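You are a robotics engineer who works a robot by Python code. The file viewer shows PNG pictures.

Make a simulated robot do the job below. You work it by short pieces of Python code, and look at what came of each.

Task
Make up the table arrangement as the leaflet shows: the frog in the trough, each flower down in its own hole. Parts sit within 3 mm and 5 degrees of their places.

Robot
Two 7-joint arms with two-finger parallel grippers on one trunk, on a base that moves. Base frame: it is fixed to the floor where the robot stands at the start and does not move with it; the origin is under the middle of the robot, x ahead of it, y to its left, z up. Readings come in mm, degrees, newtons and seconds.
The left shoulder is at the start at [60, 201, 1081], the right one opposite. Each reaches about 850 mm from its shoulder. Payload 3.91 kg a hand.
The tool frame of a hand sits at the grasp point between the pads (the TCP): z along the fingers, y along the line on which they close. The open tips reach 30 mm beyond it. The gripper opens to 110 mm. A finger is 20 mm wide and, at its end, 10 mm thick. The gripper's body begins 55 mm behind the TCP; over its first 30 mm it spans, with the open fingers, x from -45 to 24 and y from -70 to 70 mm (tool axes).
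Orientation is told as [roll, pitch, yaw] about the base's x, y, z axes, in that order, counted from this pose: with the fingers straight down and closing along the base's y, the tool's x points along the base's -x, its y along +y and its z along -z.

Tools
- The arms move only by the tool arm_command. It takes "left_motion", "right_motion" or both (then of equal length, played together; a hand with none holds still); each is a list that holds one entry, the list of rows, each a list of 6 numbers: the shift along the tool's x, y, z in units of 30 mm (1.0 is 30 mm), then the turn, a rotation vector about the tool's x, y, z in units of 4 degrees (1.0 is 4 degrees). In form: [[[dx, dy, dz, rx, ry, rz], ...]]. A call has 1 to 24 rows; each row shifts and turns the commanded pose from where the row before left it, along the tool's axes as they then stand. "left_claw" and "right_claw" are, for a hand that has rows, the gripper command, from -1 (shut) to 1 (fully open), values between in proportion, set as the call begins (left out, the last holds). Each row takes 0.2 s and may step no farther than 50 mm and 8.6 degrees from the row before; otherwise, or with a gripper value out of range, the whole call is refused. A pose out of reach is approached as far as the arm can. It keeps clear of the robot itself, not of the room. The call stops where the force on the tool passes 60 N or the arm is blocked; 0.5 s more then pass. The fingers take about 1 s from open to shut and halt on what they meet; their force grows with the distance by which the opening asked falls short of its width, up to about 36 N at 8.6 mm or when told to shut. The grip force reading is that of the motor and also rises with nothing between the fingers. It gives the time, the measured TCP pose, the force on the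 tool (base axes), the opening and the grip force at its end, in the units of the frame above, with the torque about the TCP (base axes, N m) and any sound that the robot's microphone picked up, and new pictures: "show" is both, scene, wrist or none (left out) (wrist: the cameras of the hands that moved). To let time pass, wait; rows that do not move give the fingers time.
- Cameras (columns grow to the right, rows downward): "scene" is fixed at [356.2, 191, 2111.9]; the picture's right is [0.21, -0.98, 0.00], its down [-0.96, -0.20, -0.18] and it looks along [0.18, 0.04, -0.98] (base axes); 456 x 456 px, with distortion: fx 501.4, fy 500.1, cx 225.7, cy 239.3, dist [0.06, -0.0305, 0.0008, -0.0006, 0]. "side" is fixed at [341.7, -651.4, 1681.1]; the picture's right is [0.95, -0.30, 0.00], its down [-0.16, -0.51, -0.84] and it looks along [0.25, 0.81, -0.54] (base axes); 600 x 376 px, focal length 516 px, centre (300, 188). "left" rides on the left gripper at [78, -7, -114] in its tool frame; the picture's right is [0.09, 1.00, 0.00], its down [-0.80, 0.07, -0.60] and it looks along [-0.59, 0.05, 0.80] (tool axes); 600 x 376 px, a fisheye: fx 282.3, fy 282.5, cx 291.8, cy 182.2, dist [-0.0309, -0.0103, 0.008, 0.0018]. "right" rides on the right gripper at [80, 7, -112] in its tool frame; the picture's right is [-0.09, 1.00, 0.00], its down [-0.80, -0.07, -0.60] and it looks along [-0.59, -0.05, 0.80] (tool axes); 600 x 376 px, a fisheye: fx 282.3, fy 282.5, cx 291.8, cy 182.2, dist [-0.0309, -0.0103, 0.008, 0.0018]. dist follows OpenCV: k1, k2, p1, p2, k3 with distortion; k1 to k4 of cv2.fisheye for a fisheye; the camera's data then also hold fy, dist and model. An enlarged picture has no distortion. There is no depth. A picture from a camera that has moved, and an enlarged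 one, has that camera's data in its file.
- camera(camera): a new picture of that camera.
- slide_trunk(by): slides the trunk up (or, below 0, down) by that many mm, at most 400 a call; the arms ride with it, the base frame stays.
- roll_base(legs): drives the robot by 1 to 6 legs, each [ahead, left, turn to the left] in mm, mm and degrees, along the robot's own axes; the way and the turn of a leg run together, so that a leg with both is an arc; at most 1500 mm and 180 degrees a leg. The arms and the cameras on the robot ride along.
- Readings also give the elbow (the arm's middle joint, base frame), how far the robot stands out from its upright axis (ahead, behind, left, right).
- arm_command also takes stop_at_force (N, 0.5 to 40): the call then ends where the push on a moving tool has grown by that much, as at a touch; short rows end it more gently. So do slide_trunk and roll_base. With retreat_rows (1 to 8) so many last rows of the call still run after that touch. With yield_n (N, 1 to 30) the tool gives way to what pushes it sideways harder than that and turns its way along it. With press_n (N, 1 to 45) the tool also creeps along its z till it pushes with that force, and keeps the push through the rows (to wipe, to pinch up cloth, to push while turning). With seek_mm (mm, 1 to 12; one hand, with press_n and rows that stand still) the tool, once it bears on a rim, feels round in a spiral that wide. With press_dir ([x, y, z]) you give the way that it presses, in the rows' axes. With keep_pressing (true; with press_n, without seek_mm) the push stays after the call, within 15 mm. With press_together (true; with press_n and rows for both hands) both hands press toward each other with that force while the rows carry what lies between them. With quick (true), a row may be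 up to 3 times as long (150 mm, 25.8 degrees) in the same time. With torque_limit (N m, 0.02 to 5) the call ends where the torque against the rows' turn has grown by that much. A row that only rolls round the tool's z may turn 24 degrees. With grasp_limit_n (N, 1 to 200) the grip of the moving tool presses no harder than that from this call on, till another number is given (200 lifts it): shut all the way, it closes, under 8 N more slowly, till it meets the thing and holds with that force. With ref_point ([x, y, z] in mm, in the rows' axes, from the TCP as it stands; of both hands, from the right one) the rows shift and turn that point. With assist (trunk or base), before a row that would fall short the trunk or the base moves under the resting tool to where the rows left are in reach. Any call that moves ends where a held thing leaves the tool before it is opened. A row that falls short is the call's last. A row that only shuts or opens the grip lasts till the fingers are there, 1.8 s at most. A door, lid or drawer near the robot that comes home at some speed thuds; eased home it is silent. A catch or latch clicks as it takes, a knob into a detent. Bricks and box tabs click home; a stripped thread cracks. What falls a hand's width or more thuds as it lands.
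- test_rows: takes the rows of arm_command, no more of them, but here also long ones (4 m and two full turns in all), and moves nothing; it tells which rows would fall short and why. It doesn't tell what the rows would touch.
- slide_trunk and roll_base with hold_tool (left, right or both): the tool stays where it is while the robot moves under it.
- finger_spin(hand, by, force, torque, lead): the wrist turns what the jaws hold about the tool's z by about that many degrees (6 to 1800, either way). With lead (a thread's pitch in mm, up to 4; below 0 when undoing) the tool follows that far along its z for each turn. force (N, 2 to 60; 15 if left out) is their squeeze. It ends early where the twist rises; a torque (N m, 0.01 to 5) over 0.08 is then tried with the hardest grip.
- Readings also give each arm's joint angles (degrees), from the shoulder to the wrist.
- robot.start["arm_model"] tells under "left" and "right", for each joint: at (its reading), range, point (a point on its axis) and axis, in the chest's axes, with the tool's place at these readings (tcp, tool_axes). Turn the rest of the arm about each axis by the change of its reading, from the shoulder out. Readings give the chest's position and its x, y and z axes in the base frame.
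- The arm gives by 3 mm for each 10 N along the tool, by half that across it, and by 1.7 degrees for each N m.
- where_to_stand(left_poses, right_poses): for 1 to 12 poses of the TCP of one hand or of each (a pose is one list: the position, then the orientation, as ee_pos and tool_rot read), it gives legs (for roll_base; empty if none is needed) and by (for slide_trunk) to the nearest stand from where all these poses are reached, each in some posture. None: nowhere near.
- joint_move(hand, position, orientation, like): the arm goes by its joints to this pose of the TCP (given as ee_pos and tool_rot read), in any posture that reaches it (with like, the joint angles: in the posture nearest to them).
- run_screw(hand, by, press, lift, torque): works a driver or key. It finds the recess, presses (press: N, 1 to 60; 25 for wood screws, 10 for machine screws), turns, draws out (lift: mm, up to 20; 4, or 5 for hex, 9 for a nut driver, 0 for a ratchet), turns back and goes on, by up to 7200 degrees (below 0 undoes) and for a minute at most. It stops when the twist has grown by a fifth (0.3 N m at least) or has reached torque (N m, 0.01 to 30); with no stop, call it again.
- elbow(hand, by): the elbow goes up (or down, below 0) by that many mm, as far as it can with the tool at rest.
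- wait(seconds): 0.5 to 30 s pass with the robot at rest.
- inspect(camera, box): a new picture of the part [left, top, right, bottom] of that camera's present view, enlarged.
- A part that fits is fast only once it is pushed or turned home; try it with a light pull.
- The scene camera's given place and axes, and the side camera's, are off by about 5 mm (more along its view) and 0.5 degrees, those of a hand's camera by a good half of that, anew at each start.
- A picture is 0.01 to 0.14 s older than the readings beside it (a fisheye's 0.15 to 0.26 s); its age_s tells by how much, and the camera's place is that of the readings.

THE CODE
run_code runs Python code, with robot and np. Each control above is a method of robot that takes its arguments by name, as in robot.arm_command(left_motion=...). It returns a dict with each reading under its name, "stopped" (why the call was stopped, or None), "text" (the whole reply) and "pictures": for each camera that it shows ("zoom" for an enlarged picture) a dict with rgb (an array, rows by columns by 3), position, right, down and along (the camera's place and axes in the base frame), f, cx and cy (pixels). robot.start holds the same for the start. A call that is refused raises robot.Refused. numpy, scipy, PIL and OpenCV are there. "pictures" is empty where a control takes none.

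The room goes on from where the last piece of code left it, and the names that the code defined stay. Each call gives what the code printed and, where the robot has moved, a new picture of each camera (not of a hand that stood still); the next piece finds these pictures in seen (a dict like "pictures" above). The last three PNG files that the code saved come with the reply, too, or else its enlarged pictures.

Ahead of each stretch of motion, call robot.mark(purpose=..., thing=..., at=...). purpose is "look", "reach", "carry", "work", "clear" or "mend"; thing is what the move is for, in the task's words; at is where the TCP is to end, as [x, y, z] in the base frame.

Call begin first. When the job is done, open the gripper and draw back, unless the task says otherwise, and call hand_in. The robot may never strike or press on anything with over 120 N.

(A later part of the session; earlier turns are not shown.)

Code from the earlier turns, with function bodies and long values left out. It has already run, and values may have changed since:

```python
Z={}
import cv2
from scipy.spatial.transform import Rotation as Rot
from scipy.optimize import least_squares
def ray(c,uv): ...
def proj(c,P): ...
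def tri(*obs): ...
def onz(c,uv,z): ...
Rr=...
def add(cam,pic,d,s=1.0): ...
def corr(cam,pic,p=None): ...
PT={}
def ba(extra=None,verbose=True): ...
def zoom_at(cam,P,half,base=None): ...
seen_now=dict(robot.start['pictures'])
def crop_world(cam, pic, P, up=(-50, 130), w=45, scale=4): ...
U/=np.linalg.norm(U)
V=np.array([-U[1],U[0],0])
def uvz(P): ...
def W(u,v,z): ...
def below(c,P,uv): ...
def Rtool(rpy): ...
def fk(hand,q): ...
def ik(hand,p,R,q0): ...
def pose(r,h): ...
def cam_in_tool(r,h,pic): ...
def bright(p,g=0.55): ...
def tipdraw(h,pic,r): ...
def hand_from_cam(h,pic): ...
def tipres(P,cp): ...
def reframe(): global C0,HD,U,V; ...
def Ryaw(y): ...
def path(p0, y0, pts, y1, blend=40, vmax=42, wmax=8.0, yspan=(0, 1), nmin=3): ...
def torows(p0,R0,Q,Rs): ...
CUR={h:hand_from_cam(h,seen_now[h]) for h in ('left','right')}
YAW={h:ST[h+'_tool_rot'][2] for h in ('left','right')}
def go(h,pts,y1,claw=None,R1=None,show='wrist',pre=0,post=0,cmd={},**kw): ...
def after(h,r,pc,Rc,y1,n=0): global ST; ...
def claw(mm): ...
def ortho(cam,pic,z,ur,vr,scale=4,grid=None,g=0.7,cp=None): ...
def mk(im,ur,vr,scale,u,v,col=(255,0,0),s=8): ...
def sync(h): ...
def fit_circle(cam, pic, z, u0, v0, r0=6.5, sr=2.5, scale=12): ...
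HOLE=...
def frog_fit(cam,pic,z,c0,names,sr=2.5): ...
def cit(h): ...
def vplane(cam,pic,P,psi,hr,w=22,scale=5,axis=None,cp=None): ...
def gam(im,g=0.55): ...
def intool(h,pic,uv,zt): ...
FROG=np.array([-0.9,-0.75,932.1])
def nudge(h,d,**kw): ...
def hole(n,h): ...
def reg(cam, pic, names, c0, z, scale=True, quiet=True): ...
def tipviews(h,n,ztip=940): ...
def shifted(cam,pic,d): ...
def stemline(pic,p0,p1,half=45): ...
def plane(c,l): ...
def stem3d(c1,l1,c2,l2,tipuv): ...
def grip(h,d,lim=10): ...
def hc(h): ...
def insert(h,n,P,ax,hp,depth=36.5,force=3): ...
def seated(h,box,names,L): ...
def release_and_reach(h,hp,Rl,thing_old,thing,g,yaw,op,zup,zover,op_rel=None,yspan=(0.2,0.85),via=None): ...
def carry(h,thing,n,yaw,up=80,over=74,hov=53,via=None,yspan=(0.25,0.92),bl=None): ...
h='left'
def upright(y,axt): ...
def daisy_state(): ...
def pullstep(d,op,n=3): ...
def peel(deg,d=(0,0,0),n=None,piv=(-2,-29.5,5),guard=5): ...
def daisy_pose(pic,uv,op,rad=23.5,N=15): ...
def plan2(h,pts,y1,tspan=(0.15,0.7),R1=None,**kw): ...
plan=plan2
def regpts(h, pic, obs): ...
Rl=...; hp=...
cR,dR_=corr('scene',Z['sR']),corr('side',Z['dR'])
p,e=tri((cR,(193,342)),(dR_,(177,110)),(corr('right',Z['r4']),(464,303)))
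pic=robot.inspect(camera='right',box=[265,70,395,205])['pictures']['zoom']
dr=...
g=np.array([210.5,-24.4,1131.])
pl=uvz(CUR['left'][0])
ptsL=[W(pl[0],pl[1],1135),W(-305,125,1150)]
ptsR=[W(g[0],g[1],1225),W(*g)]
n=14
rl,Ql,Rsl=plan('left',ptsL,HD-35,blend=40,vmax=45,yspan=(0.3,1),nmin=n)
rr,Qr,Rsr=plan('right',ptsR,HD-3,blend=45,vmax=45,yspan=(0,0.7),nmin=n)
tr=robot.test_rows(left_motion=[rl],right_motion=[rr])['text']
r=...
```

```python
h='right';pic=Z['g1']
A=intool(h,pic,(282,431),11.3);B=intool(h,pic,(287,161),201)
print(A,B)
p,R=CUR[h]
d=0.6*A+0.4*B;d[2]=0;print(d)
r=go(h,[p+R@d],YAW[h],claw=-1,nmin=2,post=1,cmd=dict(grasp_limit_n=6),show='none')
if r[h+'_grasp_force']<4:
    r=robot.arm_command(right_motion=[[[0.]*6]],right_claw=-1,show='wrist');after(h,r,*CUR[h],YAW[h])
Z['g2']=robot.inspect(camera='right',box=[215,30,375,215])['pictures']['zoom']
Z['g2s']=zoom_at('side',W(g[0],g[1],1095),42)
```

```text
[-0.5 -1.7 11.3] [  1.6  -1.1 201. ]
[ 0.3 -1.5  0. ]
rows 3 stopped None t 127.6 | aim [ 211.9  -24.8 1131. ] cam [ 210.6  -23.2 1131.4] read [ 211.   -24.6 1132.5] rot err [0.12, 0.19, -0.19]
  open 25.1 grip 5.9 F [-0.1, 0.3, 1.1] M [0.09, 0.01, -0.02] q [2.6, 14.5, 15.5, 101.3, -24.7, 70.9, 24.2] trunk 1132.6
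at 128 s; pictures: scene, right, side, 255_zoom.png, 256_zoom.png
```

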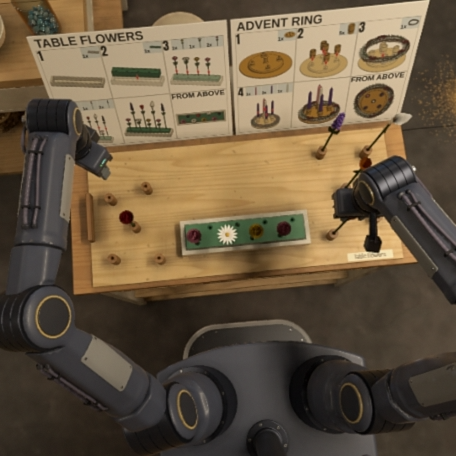

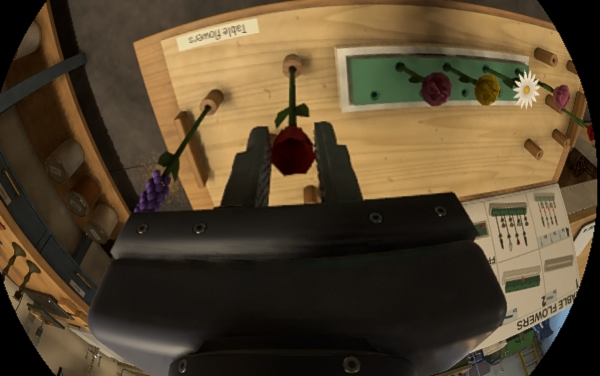

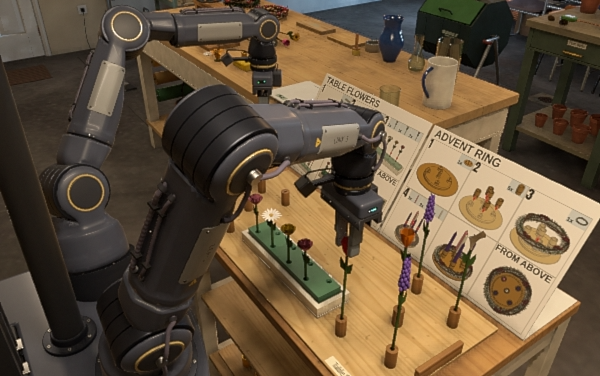

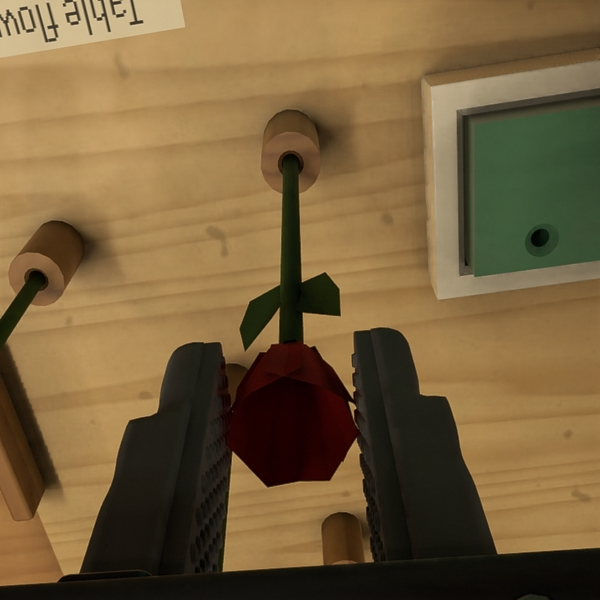

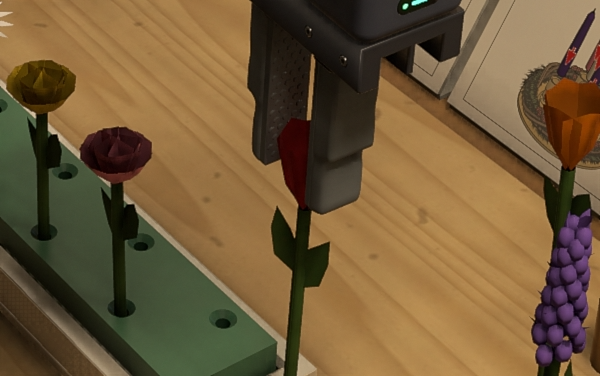

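```python
p0=uvz(CUR[h][0]);zg=p0[2];t=np.r_[FROG[:2]+HOLE['b2'],FROG[2]]
robot.mark(purpose='carry',thing='red tulip',at=W(t[0],t[1],zg+12).tolist())
r=go(h,[W(p0[0],p0[1],zg+82),W(150,68,zg+80),W(10,62,zg+72)],HD-22,blend=[26,50],vmax=26,yspan=(0.3,1))
Z['p1']=robot.inspect(camera='right',box=[215,20,375,190])['pictures']['zoom']
Z['p1s']=zoom_at('side',W(10,62,1020),62)
Z['p1l']=robot.inspect(camera='left',box=[35,70,150,200])['pictures']['zoom']
```

```text
rows 16 stopped None t 131.7 | aim [  10.   62. 1203.] cam [   9.2   62.9 1204. ] read [   8.1   61.3 1204.6] rot err [-0.01, 0.17, 0.23]
  open 25.1 grip 5.8 F [0.6, -0.2, 0.5] M [0.01, 0.02, 0.0] q [-23.7, 41.0, 16.6, 62.1, -26.6, 91.1, 61.1] trunk 1133.2
at 132 s; pictures: scene, right, side, 259_zoom.png, 260_zoom.png, 261_zoom.png
```

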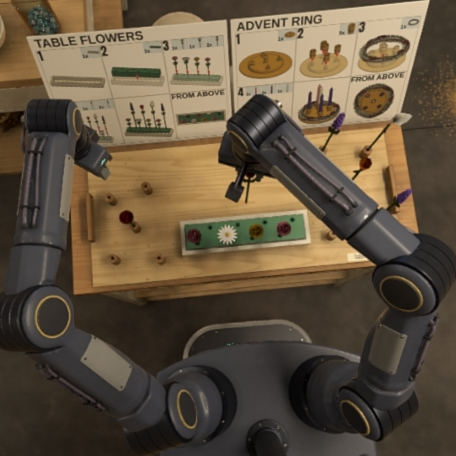

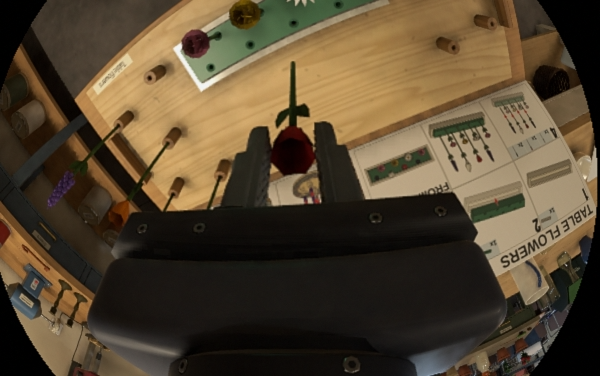

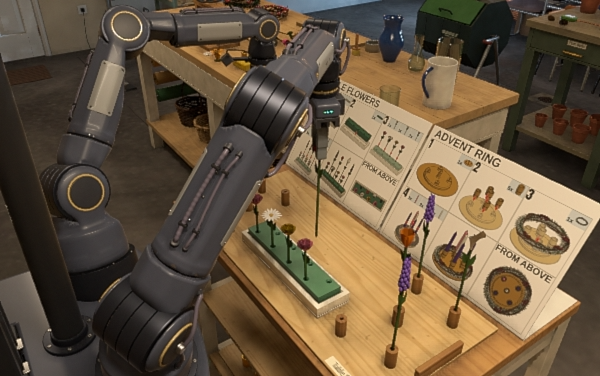

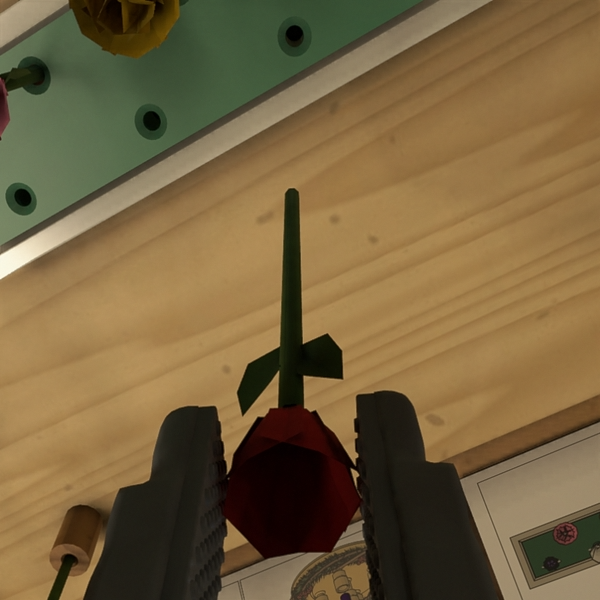

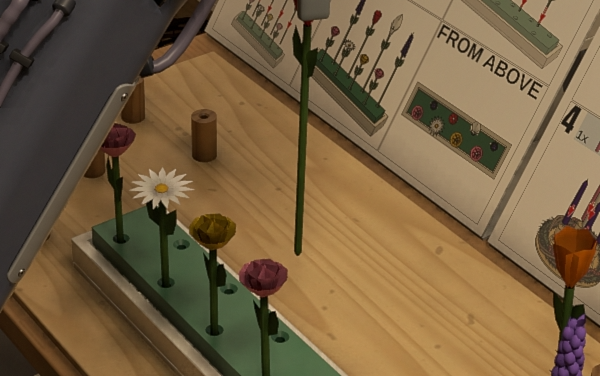

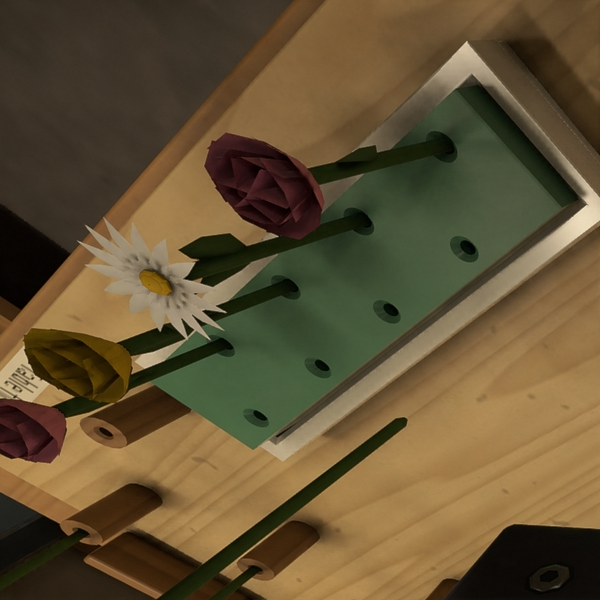

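```python
def stemN(views,tips):
    pl=[plane(c,l) for c,l in views]
    def f(x):
        P=x[:3];ax=np.array([x[3],x[4],1.]);r=[]
        for n,e in pl: r+= [n@P-e,n@(P+ax*90)-e]
        for c,uv in tips:
            o,d=ray(c,uv);r+=list(0.5*np.cross(P-o,d))
        return np.array(r)
    s=least_squares(f,np.r_[W(0,17,940),0,0]);P=s.x[:3];ax=np.array([s.x[3],s.x[4],1.])
    print('  tip',uvz(P).round(2).tolist(),'lean u,v',np.degrees([ax@U,ax@V]).round(2).tolist(),'res',s.fun.round(2).tolist())
    return P,ax
def line2(pic,p0,p1,half):
    # stem's centre line at any angle
    p0,p1=np.array(p0,float),np.array(p1,float);d=p1-p0;L=np.linalg.norm(d);d/=L;nn=np.array([d[1],-d[0]])
    s=np.arange(0,L);w=np.arange(-half-2,half+3)
    G=(p0+s[:,None,None]*d+w[None,:,None]*nn).astype(np.float32);im=cv2.remap(pic['rgb'],G[...,0],G[...,1],cv2.INTER_LINEAR)
    a,b=stemline({'rgb':im},(half+2,0),(half+2,len(s)-1),half)
    return [tuple(p0+q[1]*d+(q[0]-half-2)*nn) for q in (a,b)]
ch,dh=reg('right',Z['p1'],['b2','b3','b4'],FROG[:2]+[0,0],931.5)
cs,ds=reg('side',Z['p1s'],['b1'],FROG[:2],FROG[2],scale=False)
cl,dl=reg('left',Z['p1l'],['b1','b2','b3','b4'],FROG[:2]+[0,-2],930.3)
l1=line2(Z['p1'],(292,200),(291,330),18);l2=line2(Z['p1s'],(304,95),(298,245),10);l3=line2(Z['p1l'],(392,430),(200,575),16)
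P,ax=stemN([(ch,l1),(cs,l2),(cl,l3)],[(cs,(297.5,254.5)),(cl,(405,420))])
hp=hc(h)+dh;print(hp,hp-uvz(P))
```

```text
reg right   centre [1.27, 0.61, 931.24] yaw 0.0 scale 0.9993 res [0.0, 0.01, 0.0] | rel. hand [-7.96, -62.33, -272.74]
  reg side [[-0.99, -0.45]]
  reg left   centre [-1.26, -1.88, 930.34] yaw -0.09 scale 1.0001 res [0.06, 0.08, 0.05, 0.05] | rel. hand [305.95, -123.78, -217.9]
  line [(np.float64(19.6), 0), (np.float64(19.8), 129)] width 16.1 res 0.08
  line [(np.float64(12.3), 0), (np.float64(11.9), 147)] width 6.0 res 0.08
  line [(np.float64(16.7), 0), (np.float64(19.2), 237)] width 12.9 res 0.05
  tip [6.72, 62.36, 959.43] lean u,v [0.43, 0.47] res [0.16, 0.09, 0.17, 0.13, -0.32, -0.14, -0.03, -0.05, -0.07, 0.03, -0.1, 0.12]
[   7.1   61.6 1204.8] [  0.3  -0.8 245.4]
at 132 s; pictures: none, as the robot has not moved
```

```python
def hover_to(h,n,P,ax,hp,dz=6.5,via=None):
    t=W(*np.r_[FROG[:2]+HOLE[n],FROG[2]]);R0=hand_from_cam(h,seen_now[h])[1];p0=W(*hp)
    a=ax/np.linalg.norm(ax);Rc=Rot.from_rotvec(np.cross(a,[0,0,1.])).as_matrix()
    pe=t+[0,0,dz]+Rc@(p0-P);CUR[h]=(p0,R0)
    return go(h,[pe+[0,0,10],pe],YAW[h],R1=Rc@R0,blend=10,vmax=15,tspan=(0,0.8))
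def views3(t,lbox):
    Z['p1']=robot.inspect(camera='right',box=[225,10,365,130])['pictures']['zoom']
    Z['p1s']=zoom_at('side',W(t[0],t[1],985),44)
    Z['p1l']=robot.inspect(camera='left',box=lbox)['pictures']['zoom']
r=hover_to(h,'b2',P,ax,hp)
views3(t,[35,70,150,200])
```

```text
rows 6 stopped None t 133.3 | aim [ -18.9   13.9 1184. ] cam [ -17.3   14.7 1181.5] read [ -17.3   15.  1182.3] rot err [-0.24, -0.05, -0.52]
  open 25.1 grip 5.2 F [0.0, -0.3, -0.8] M [-0.02, 0.0, -0.01] q [-27.2, 37.4, 16.8, 74.1, -25.8, 84.7, 69.1] trunk 1133.2
at 133 s; pictures: scene, right, side, 264_zoom.png, 265_zoom.png, 266_zoom.png
```

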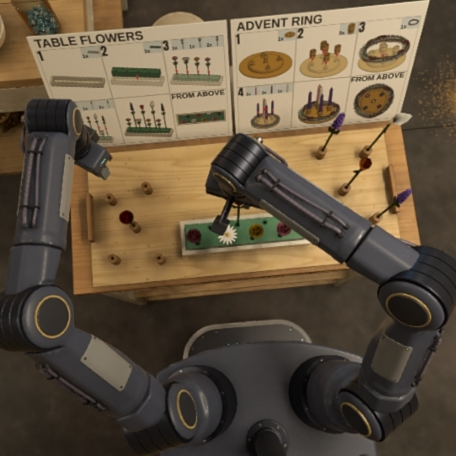

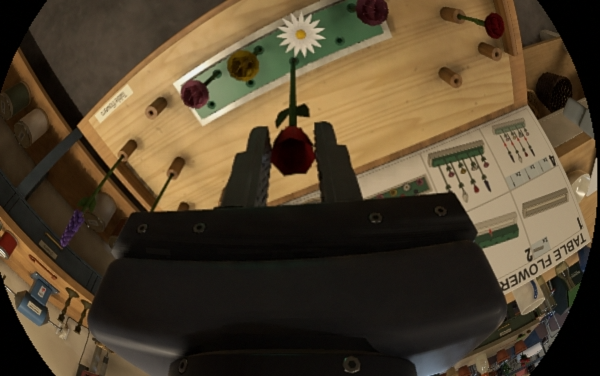

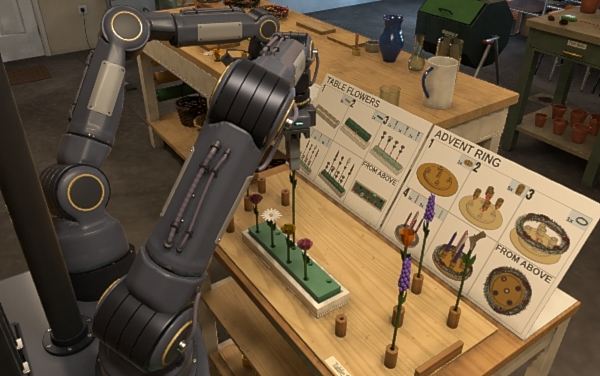

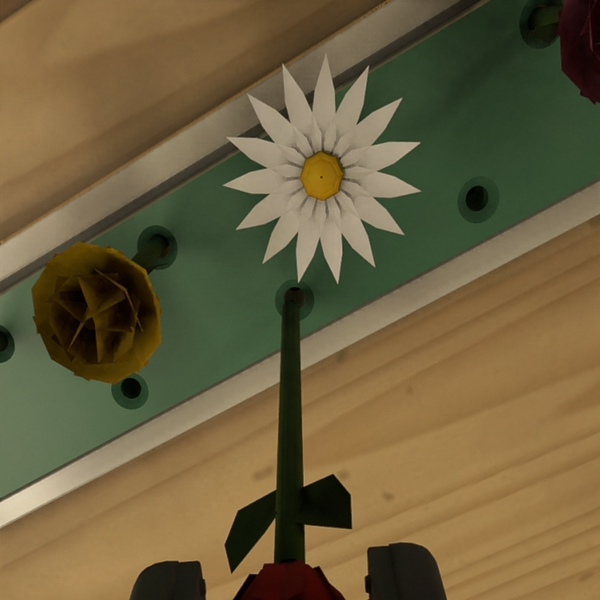

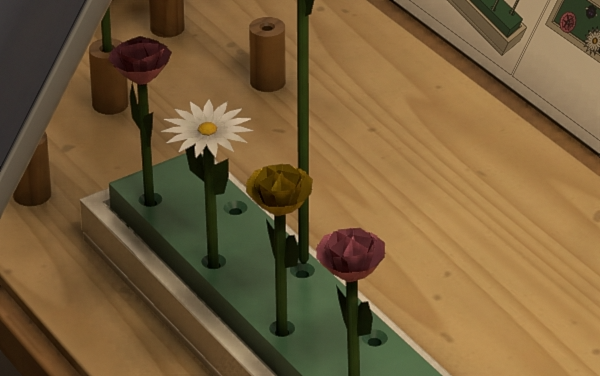

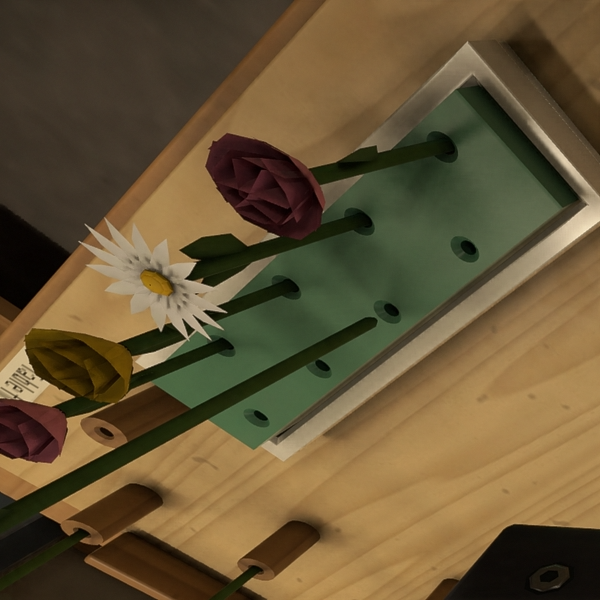

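```python
ch,dh=reg('right',Z['p1'],['b1','b2','b3'],FROG[:2]+[1,1],931.3)
cs,ds=reg('side',Z['p1s'],['b1','b3'],FROG[:2],FROG[2],scale=False)
cl,dl=reg('left',Z['p1l'],['b1','b2','b4'],FROG[:2]+[0,-1.5],930.3)
l1=line2(Z['p1'],(291,325),(290,470),20);l2=line2(Z['p1s'],(304,25),(303,155),11);l3=line2(Z['p1l'],(365,326),(20,511),17)
P,ax=stemN([(ch,l1),(cs,l2),(cl,l3)],[(cl,(376,321))])
e=uvz(P)-t;hp=hc(h)+dh;print('tip - hole',e,hp,hp-uvz(P))
if np.linalg.norm(e[:2])<5 and 2<e[2]<14 and np.linalg.norm(ax[:2])<0.04:
    dh0=dh
    r,Rl,Lz=insert(h,'b2',P,ax,hp,force=2.5)
    pic=robot.inspect(camera='right',box=[225,10,385,190])['pictures']['zoom']
    ch,dh=reg('right',pic,['b1','b2','b3'],FROG[:2]-dh0[:2],FROG[2]-dh0[2]);hp=hc(h)+dh;print('hand',hp,'depth',FROG[2]-(hp[2]-Lz))
    Z['p1l']=robot.inspect(camera='left',box=[35,70,150,200])['pictures']['zoom']
```

```text
reg right   centre [0.07, -0.25, 929.8] yaw -0.06 scale 0.9959 res [0.01, 0.03, 0.01] | rel. hand [17.37, -14.99, -251.69]
  reg side [[-0.7, -0.53], [-0.61, -0.55]]
  reg left   centre [-1.32, -1.51, 930.13] yaw -0.09 scale 0.9995 res [0.07, 0.1, 0.03] | rel. hand [305.92, -123.62, -217.99]
  line [(np.float64(21.4), 0), (np.float64(21.5), 144)] width 20.1 res 0.07
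  line [(np.float64(11.6), 0), (np.float64(13.1), 129)] width 9.5 res 0.06
  line [(np.float64(17.4), 0), (np.float64(18.4), 390)] width 16.0 res 0.08
  tip [-16.0, 16.98, 940.5] lean u,v [-0.23, -0.05] res [-0.05, -0.08, -0.11, -0.16, -0.13, 0.17, 0.06, -0.33, 0.35]
tip - hole [1.4 0.2 8.4] [ -18.3   14.2 1183.8] [ -2.3  -2.7 243.3]
rows 11 stopped stopped in row 11 (right hand): the force on the tool changed by as much as was asked; the commanded pose now lies on the row's line, as far along as the tool got t 136.2 | aim [ -18.7   14.2 1138.9] cam [ -15.2   15.2 1144.3] read [ -15.8   15.1 1144.2] rot err [0.24, 0.16, 0.07]
  open 25.1 grip 6.1 F [-1.3, -0.1, 0.2] M [-0.02, -0.02, 0.01] q [-25.8, 38.4, 16.0, 79.2, -26.1, 78.2, 69.7] trunk 1133.1
  reg right   centre [0.6, -0.98, 931.16] yaw -0.01 scale 1.0041 res [0.01, 0.01, 0.01] | rel. hand [15.76, -16.17, -213.12]
hand [ -16.7   15.4 1145.2] depth 30.17231075434654
at 136 s; pictures: scene, right, side, 269_zoom.png, 270_zoom.png
```

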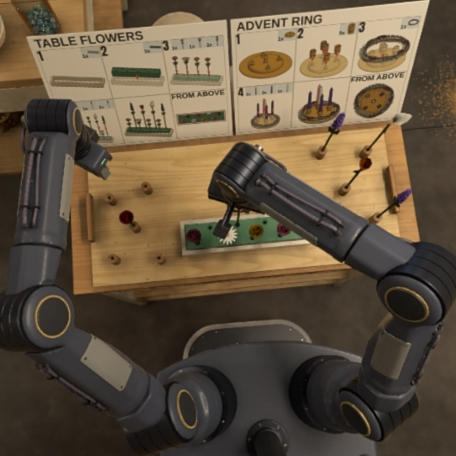

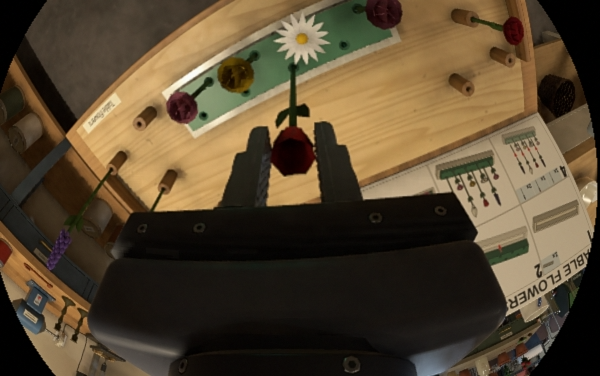

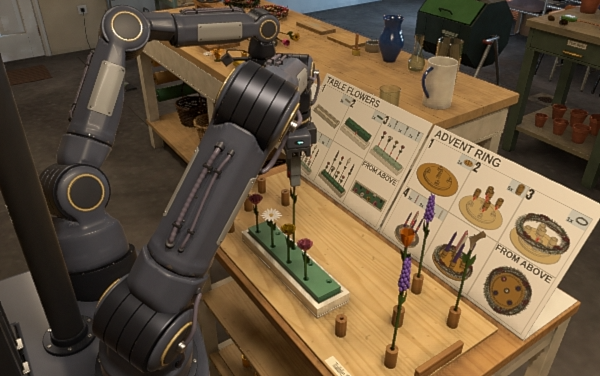

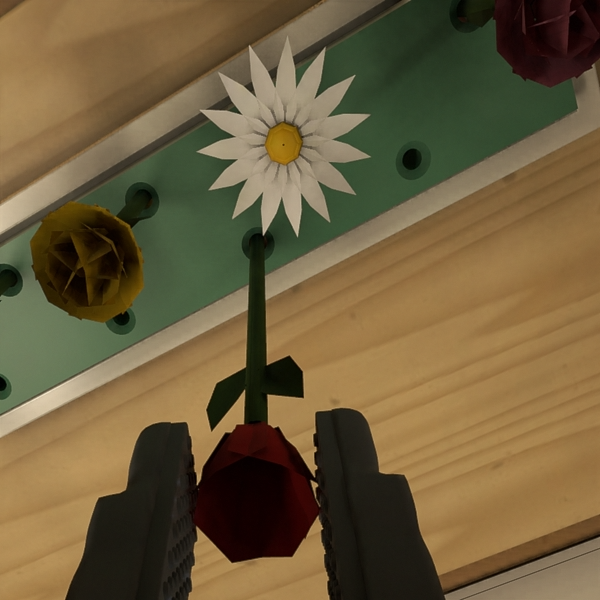

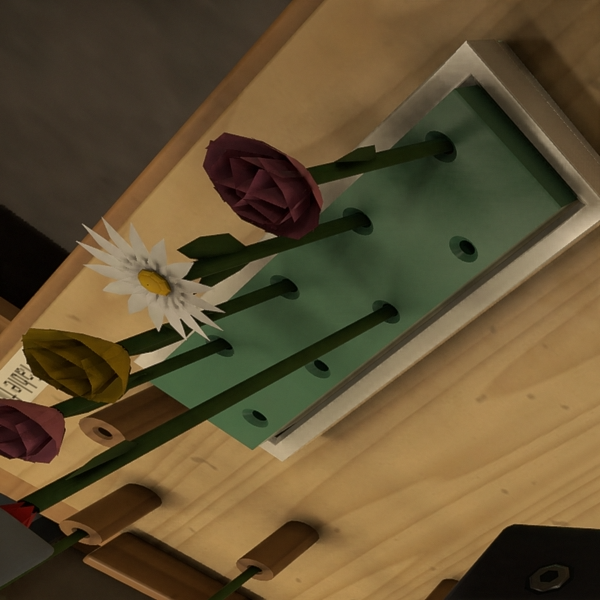

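```python
CUR[h]=(W(*hp),Rl)
robot.mark(purpose='clear',thing='red tulip',at=W(hp[0],hp[1],1200).tolist())
r=robot.arm_command(right_motion=[[[0.]*6]*4],right_claw=claw(46),show='wrist');after(h,r,*CUR[h],YAW[h]);print(r['right_mean force'])
Z['g2']=robot.inspect(camera='right',box=[215,30,375,215])['pictures']['zoom']
```

```text
rows 0 stopped None t 137.3 | aim [ -16.7   15.4 1145.2] cam [ -15.2   15.3 1144.6] read [ -15.9   15.2 1144.6] rot err [0.18, 0.21, 0.07]
  open 46.1 grip 0.0 F [0.0, -0.1, -1.3] M [-0.02, 0.0, 0.0] q [-25.8, 38.5, 16.0, 79.1, -26.1, 78.3, 69.6] trunk 1133.2
[-0.04, 0.05, -0.13]
at 137 s; pictures: scene, right, side, 273_zoom.png
```

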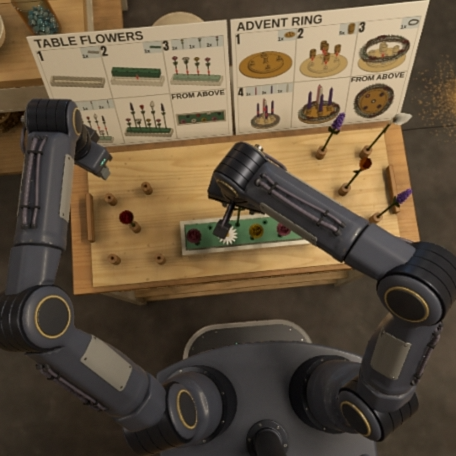

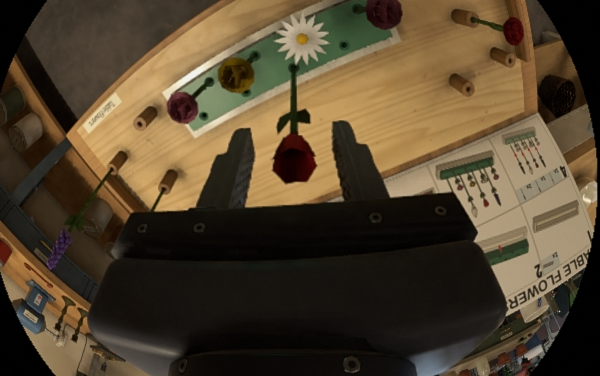

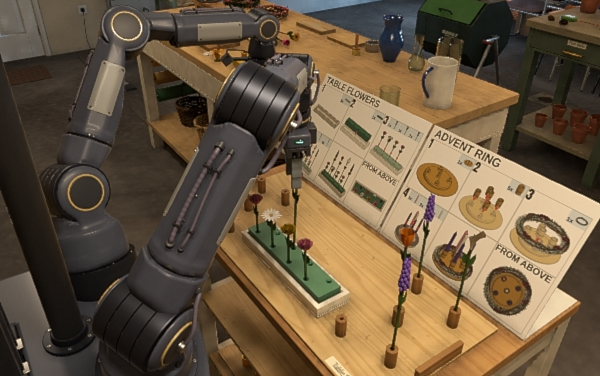

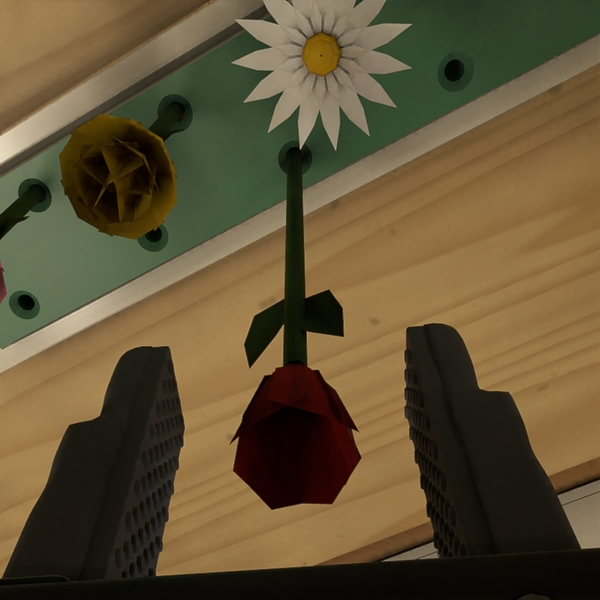

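```python
g=np.array([211,183,1106.]);p0=uvz(CUR[h][0])
pts=[W(p0[0],p0[1],1212),W(g[0],g[1],1208),W(*g)];kw=dict(blend=[30,28],vmax=34,yspan=(0.2,0.75))
rows,Q,Rs=plan(h,pts,HD-51,**kw);tr=robot.test_rows(right_motion=[rows])['text'];print(len(rows),tr)
if tr.startswith('every row'):
    robot.mark(purpose='reach',thing='lavender',at=W(*g).tolist())
    r=go(h,pts,HD-51,**kw)
    Z['g1']=robot.inspect(camera='right',box=[215,30,375,225])['pictures']['zoom']
    Z['g1s']=zoom_at('side',W(g[0],g[1],1095),42)
```

```text
17 every row is in reach
rows 17 stopped None t 141.9 | aim [ 211.  183. 1106.] cam [ 209.   183.9 1103.9] read [ 209.1  183.6 1104.7] rot err [0.29, -0.35, 0.31]
  open 46.1 grip 0.1 F [0.3, 0.4, -0.2] M [0.0, 0.03, -0.02] q [-3.3, 50.1, 6.9, 49.2, -25.2, 83.8, 61.0] trunk 1133.0
at 142 s; pictures: scene, right, side, 277_zoom.png, 278_zoom.png
```

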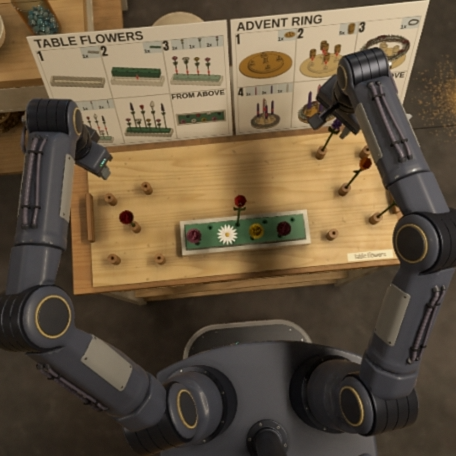

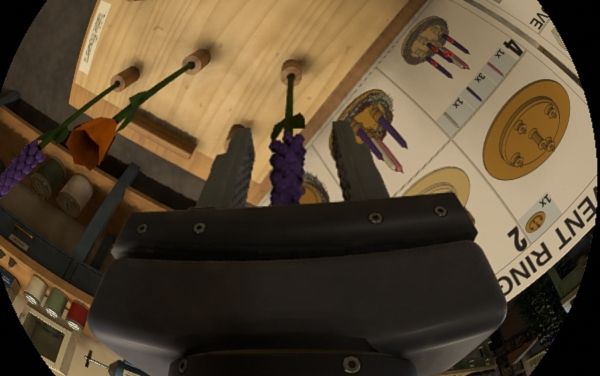

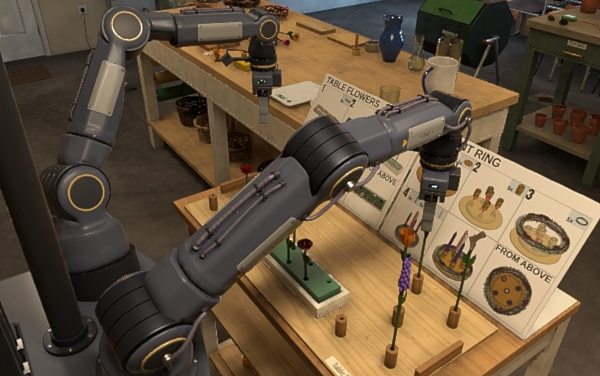

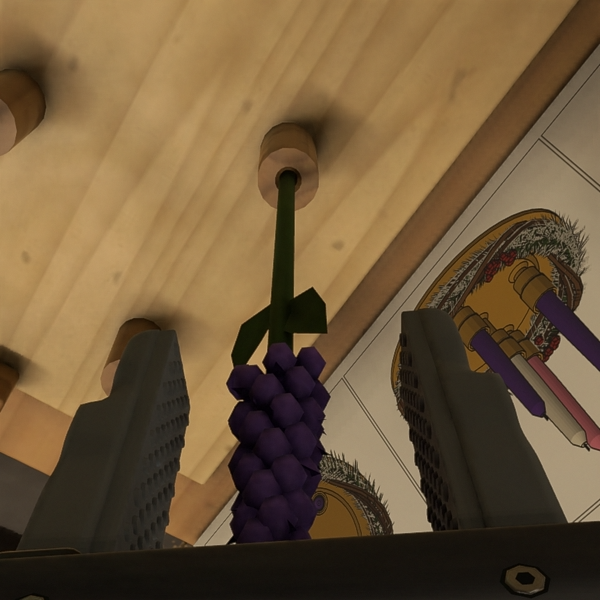

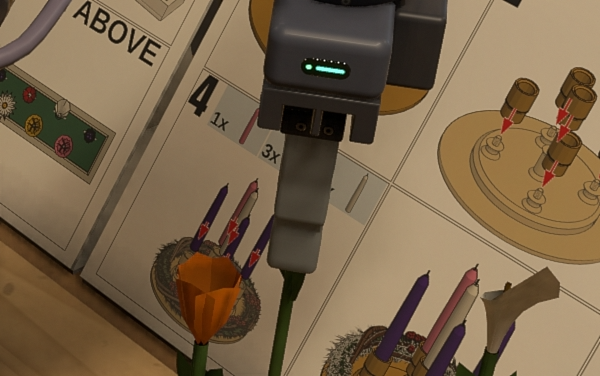

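```python
pic=Z['g1']
A=intool(h,pic,(277,420),15);B=intool(h,pic,(289,179),174.2);print(A,B)
p,R=CUR[h];d=np.array([B[0]*0.5,0.6*A[1]+0.4*B[1],0]);print(d)
r=go(h,[p+R@d],YAW[h],claw=-1,nmin=2,post=1,cmd=dict(grasp_limit_n=6),show='none')
if r[h+'_grasp_force']<4:
    r=robot.arm_command(right_motion=[[[0.]*6]],right_claw=-1,show='wrist');after(h,r,*CUR[h],YAW[h])
Z['g2']=robot.inspect(camera='right',box=[215,30,375,225])['pictures']['zoom']
if 13<r['right_opening']<23 and r['right_grasp_force']>4:
    p0=uvz(CUR[h][0]);zg=p0[2];t=np.r_[FROG[:2]+HOLE['b1'],FROG[2]]
    robot.mark(purpose='carry',thing='lavender',at=W(t[0],t[1],zg+12).tolist())
    r=go(h,[W(p0[0],p0[1],zg+82),W(-80,125,zg+78),W(-86,68,zg+72)],HD-35,blend=[26,50],vmax=26,yspan=(0.3,1))
    Z['p1']=robot.inspect(camera='right',box=[205,10,375,190])['pictures']['zoom']
    Z['p1s']=zoom_at('side',W(-86,60,1010),58)
    Z['p1l']=robot.inspect(camera='left',box=[60,60,185,215])['pictures']['zoom']
```

```text
[-4.9 -3.4 15. ] [ -0.9  -0.7 174.2]
[-0.5 -2.3  0. ]
rows 3 stopped None t 143.2 | aim [ 212.8  181.5 1106. ] cam [ 211.7  181.8 1104.8] read [ 211.2  181.4 1105.4] rot err [0.15, -0.14, 0.37]
  open 33.4 grip 0.1 F [-0.2, -0.9, -0.1] M [0.0, 0.0, 0.01] q [-3.1, 49.9, 6.8, 49.4, -25.2, 84.0, 60.7] trunk 1133.0
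rows 0 stopped None t 144.1 | aim [ 212.8  181.5 1106. ] cam [ 211.5  181.9 1105.2] read [ 211.3  180.8 1105.9] rot err [0.13, 0.06, 0.41]
  open 19.7 grip 4.8 F [0.2, -0.4, 0.0] M [0.0, 0.03, -0.03] q [-3.1, 49.9, 6.8, 49.4, -25.2, 84.2, 60.7] trunk 1133.0
rows 21 stopped None t 149.2 | aim [ -86.   68. 1178.] cam [ -86.3   67.5 1175.6] read [ -84.8   67.  1175.7] rot err [0.11, 0.06, 0.1]
  open 19.5 grip 4.5 F [-0.2, 0.0, 0.4] M [0.01, -0.03, 0.0] q [-34.0, 52.8, 11.7, 51.1, -24.1, 90.7, 79.0] trunk 1132.9
at 149 s; pictures: scene, right, side, 285_zoom.png, 286_zoom.png, 287_zoom.png
```

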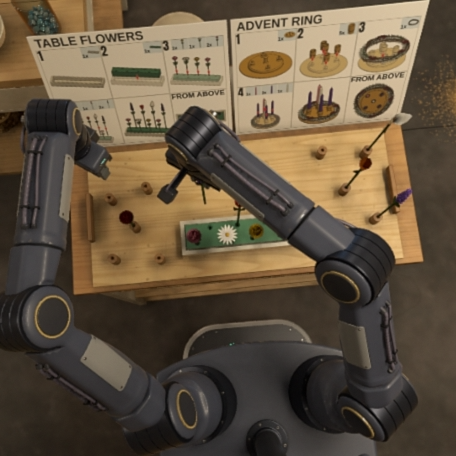

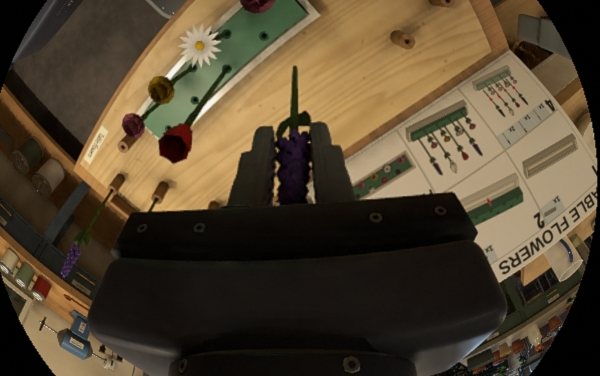

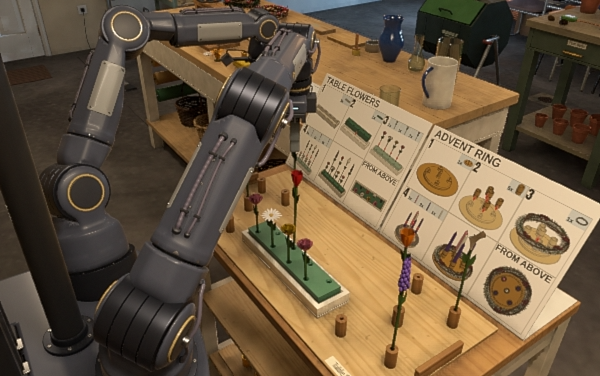

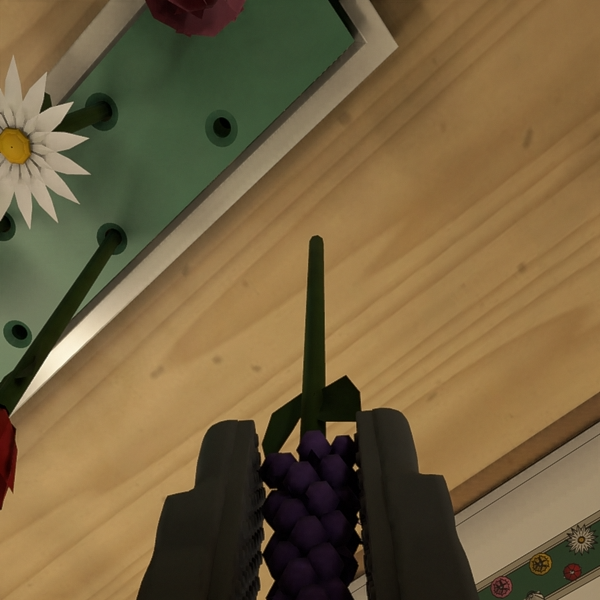

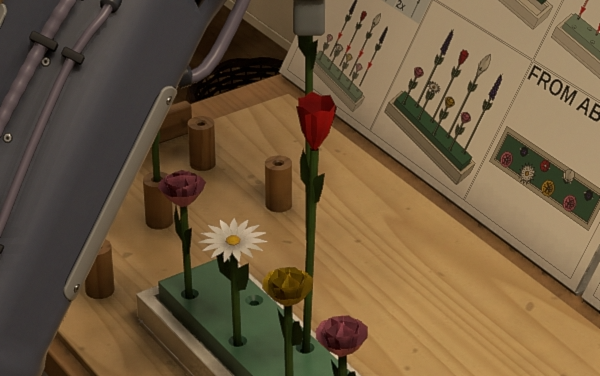

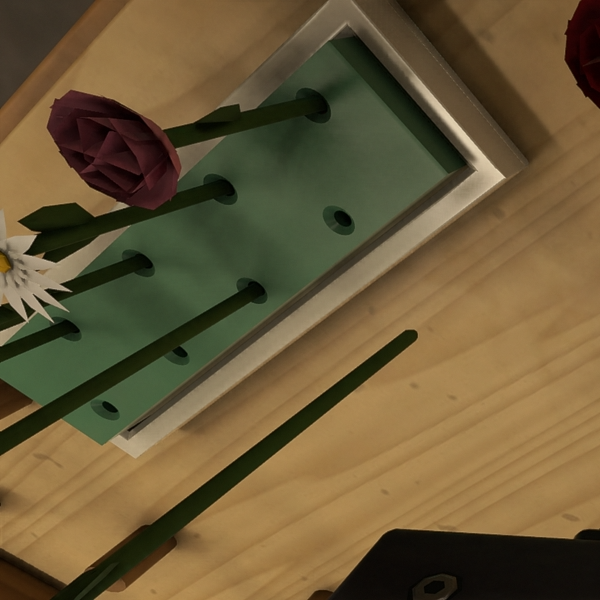

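```python
ch,dh=reg('right',Z['p1'],['b1','b2','b3'],FROG[:2]+[1,1],931)
cl,dl=reg('left',Z['p1l'],['b1','b2','b4'],FROG[:2]+[0,-1.5],930.3)
l1=line2(Z['p1'],(316,250),(313,380),18);l2=line2(Z['p1l'],(400,345),(185,512),18)
P,ax=stemN([(ch,l1),(cl,l2)],[(cl,(414,334)),(ch,(316.5,240))])
hp=hc(h)+dh;print(hp,hp-uvz(P))
if np.linalg.norm(ax[:2])<0.06 and 950<P[2]<968:
    r=hover_to(h,'b1',P,ax,hp)
    views3(t,[45,60,160,190])
```

```text
reg right   centre [-0.06, -0.23, 929.74] yaw -0.04 scale 0.9965 res [0.01, 0.01, 0.01] | rel. hand [86.28, -67.69, -245.83]
  reg left   centre [-1.25, -1.84, 930.41] yaw -0.09 scale 1.0003 res [0.04, 0.06, 0.02] | rel. hand [306.12, -123.79, -217.72]
  line [(np.float64(20.0), 0), (np.float64(20.5), 129)] width 16.7 res 0.08
  line [(np.float64(18.3), 0), (np.float64(19.9), 270)] width 16.6 res 0.05
  tip [-89.75, 69.69, 960.32] lean u,v [0.75, -0.53] res [-0.05, 0.0, -0.08, 0.0, 0.03, -0.23, 0.19, 0.08, 0.1, 0.01]
[ -87.2   66.9 1177.9] [  2.6  -2.7 217.6]
rows 6 stopped None t 150.8 | aim [ -83.7   16.  1156.2] cam [ -83.4   17.1 1154.9] read [ -83.1   14.7 1155.6] rot err [0.23, -0.06, -0.01]
  open 19.5 grip 4.2 F [0.9, 0.0, -0.2] M [0.01, -0.04, 0.02] q [-35.2, 46.0, 11.8, 67.7, -22.9, 83.0, 84.8] trunk 1132.9
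at 151 s; pictures: scene, right, side, 290_zoom.png, 291_zoom.png, 292_zoom.png
```

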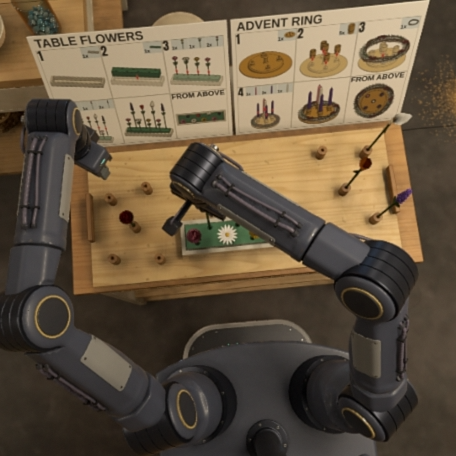

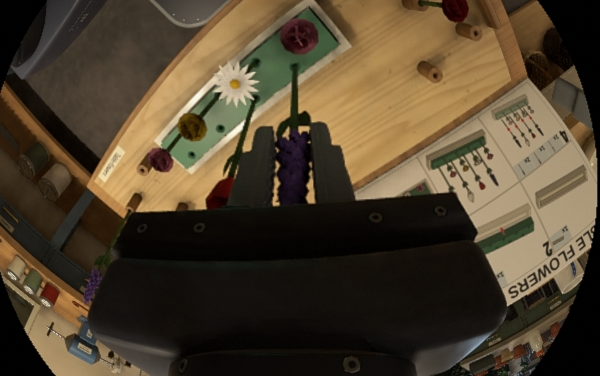

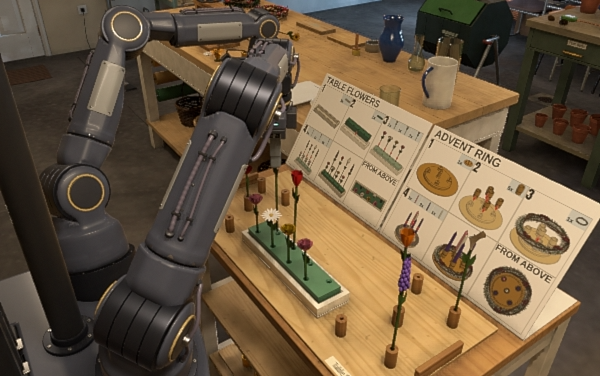

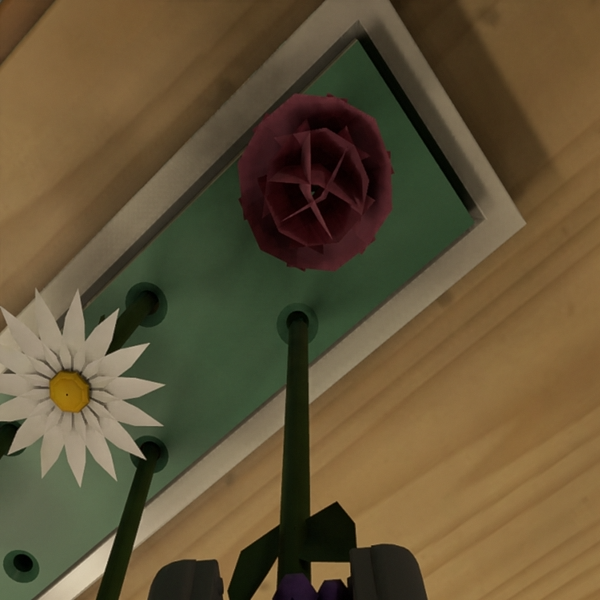

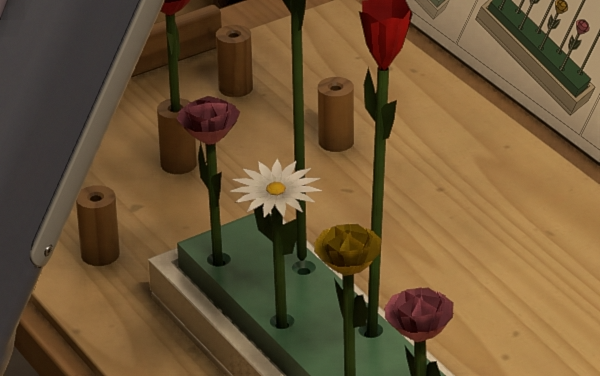

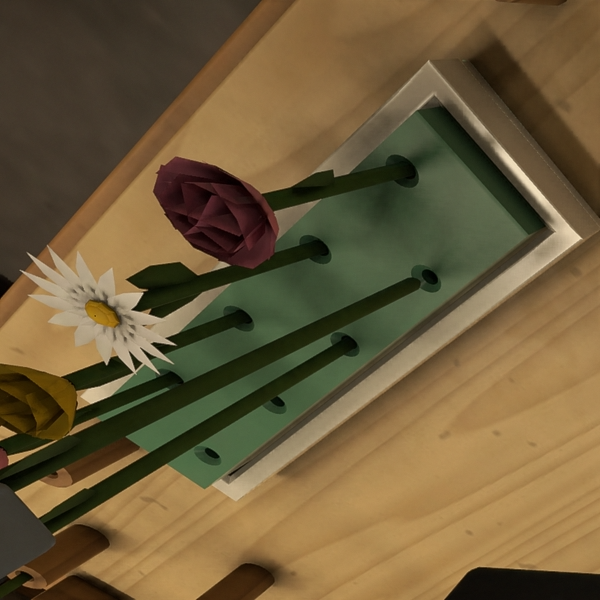

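```python
ch,dh=reg('right',Z['p1'],['b1','f2','b3'],FROG[:2]+[1,1],930.5)
cs,ds=reg('side',Z['p1s'],['b1','f1'],FROG[:2],FROG[2],scale=False)
cl,dl=reg('left',Z['p1l'],['b1','b2','b4'],FROG[:2]+[0,-1.5],930.3)
l1=line2(Z['p1'],(298,350),(295,500),21);l2=line2(Z['p1s'],(297,40),(299,155),11);l3=line2(Z['p1l'],(405,289),(150,408),15)
P,ax=stemN([(ch,l1),(cs,l2),(cl,l3)],[(cl,(420,282)),(cs,(302,260))])
e=uvz(P)-t;hp=hc(h)+dh;print('tip - hole',e,hp,hp-uvz(P))
if np.linalg.norm(e[:2])<5 and 2<e[2]<14 and np.linalg.norm(ax[:2])<0.04:
    dh0=dh
    r,Rl,Lz=insert(h,'b1',P,ax,hp,force=2.5)
    pic=robot.inspect(camera='right',box=[175,30,345,190])['pictures']['zoom']
    ch,dh=reg('right',pic,['b1','f2','b3'],FROG[:2]-dh0[:2],FROG[2]-dh0[2]);hp=hc(h)+dh;print('hand',hp,'depth',FROG[2]-(hp[2]-Lz))
    Z['p1s']=zoom_at('side',W(t[0],t[1],1050),60)
```

```text
reg right   centre [-0.42, 1.15, 929.56] yaw -0.14 scale 0.9973 res [0.02, 0.03, 0.01] | rel. hand [83.03, -15.93, -225.38]
  reg side [[-0.65, -0.51], [-0.65, -0.58]]
  reg left   centre [-1.01, -1.7, 930.13] yaw -0.09 scale 0.9995 res [0.01, 0.01, 0.0] | rel. hand [306.43, -123.77, -218.01]
  line [(np.float64(22.9), 0), (np.float64(23.1), 147)] width 21.8 res 0.14
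  line [(np.float64(12.7), 0), (np.float64(13.4), 114)] width 8.8 res 0.08
  line [(np.float64(15.1), 0), (np.float64(19.2), 279)] width 17.0 res 0.06
  tip [-84.12, 16.54, 936.97] lean u,v [0.01, -0.18] res [0.08, -0.03, -0.12, -0.08, -0.08, 0.09, -0.15, -0.32, 0.24, -0.15, 0.07, 0.04]
tip - hole [-0.7 -0.2  4.9] [ -83.9   15.2 1157.5] [  0.2  -1.4 220.5]
rows 11 stopped stopped in row 11 (right hand): the force on the tool changed by as much as was asked; the commanded pose now lies on the row's line, as far along as the tool got t 153.7 | aim [ -83.2   16.1 1116.1] cam [ -81.2   17.4 1116.4] read [ -82.5   15.9 1117.5] rot err [-0.06, -0.1, 0.05]
  open 19.5 grip 4.4 F [-0.7, 0.0, -0.2] M [-0.01, 0.02, 0.0] q [-34.2, 47.5, 10.9, 71.9, -23.4, 77.2, 85.2] trunk 1132.8
  reg right   centre [1.17, -0.61, 930.31] yaw -0.07 scale 1.0025 res [0.01, 0.02, 0.01] | rel. hand [82.34, -18.02, -186.11]
hand [ -83.2   17.3 1118.2] depth 34.40841348430047
at 154 s; pictures: scene, right, side, 295_zoom.png, 296_zoom.png
```

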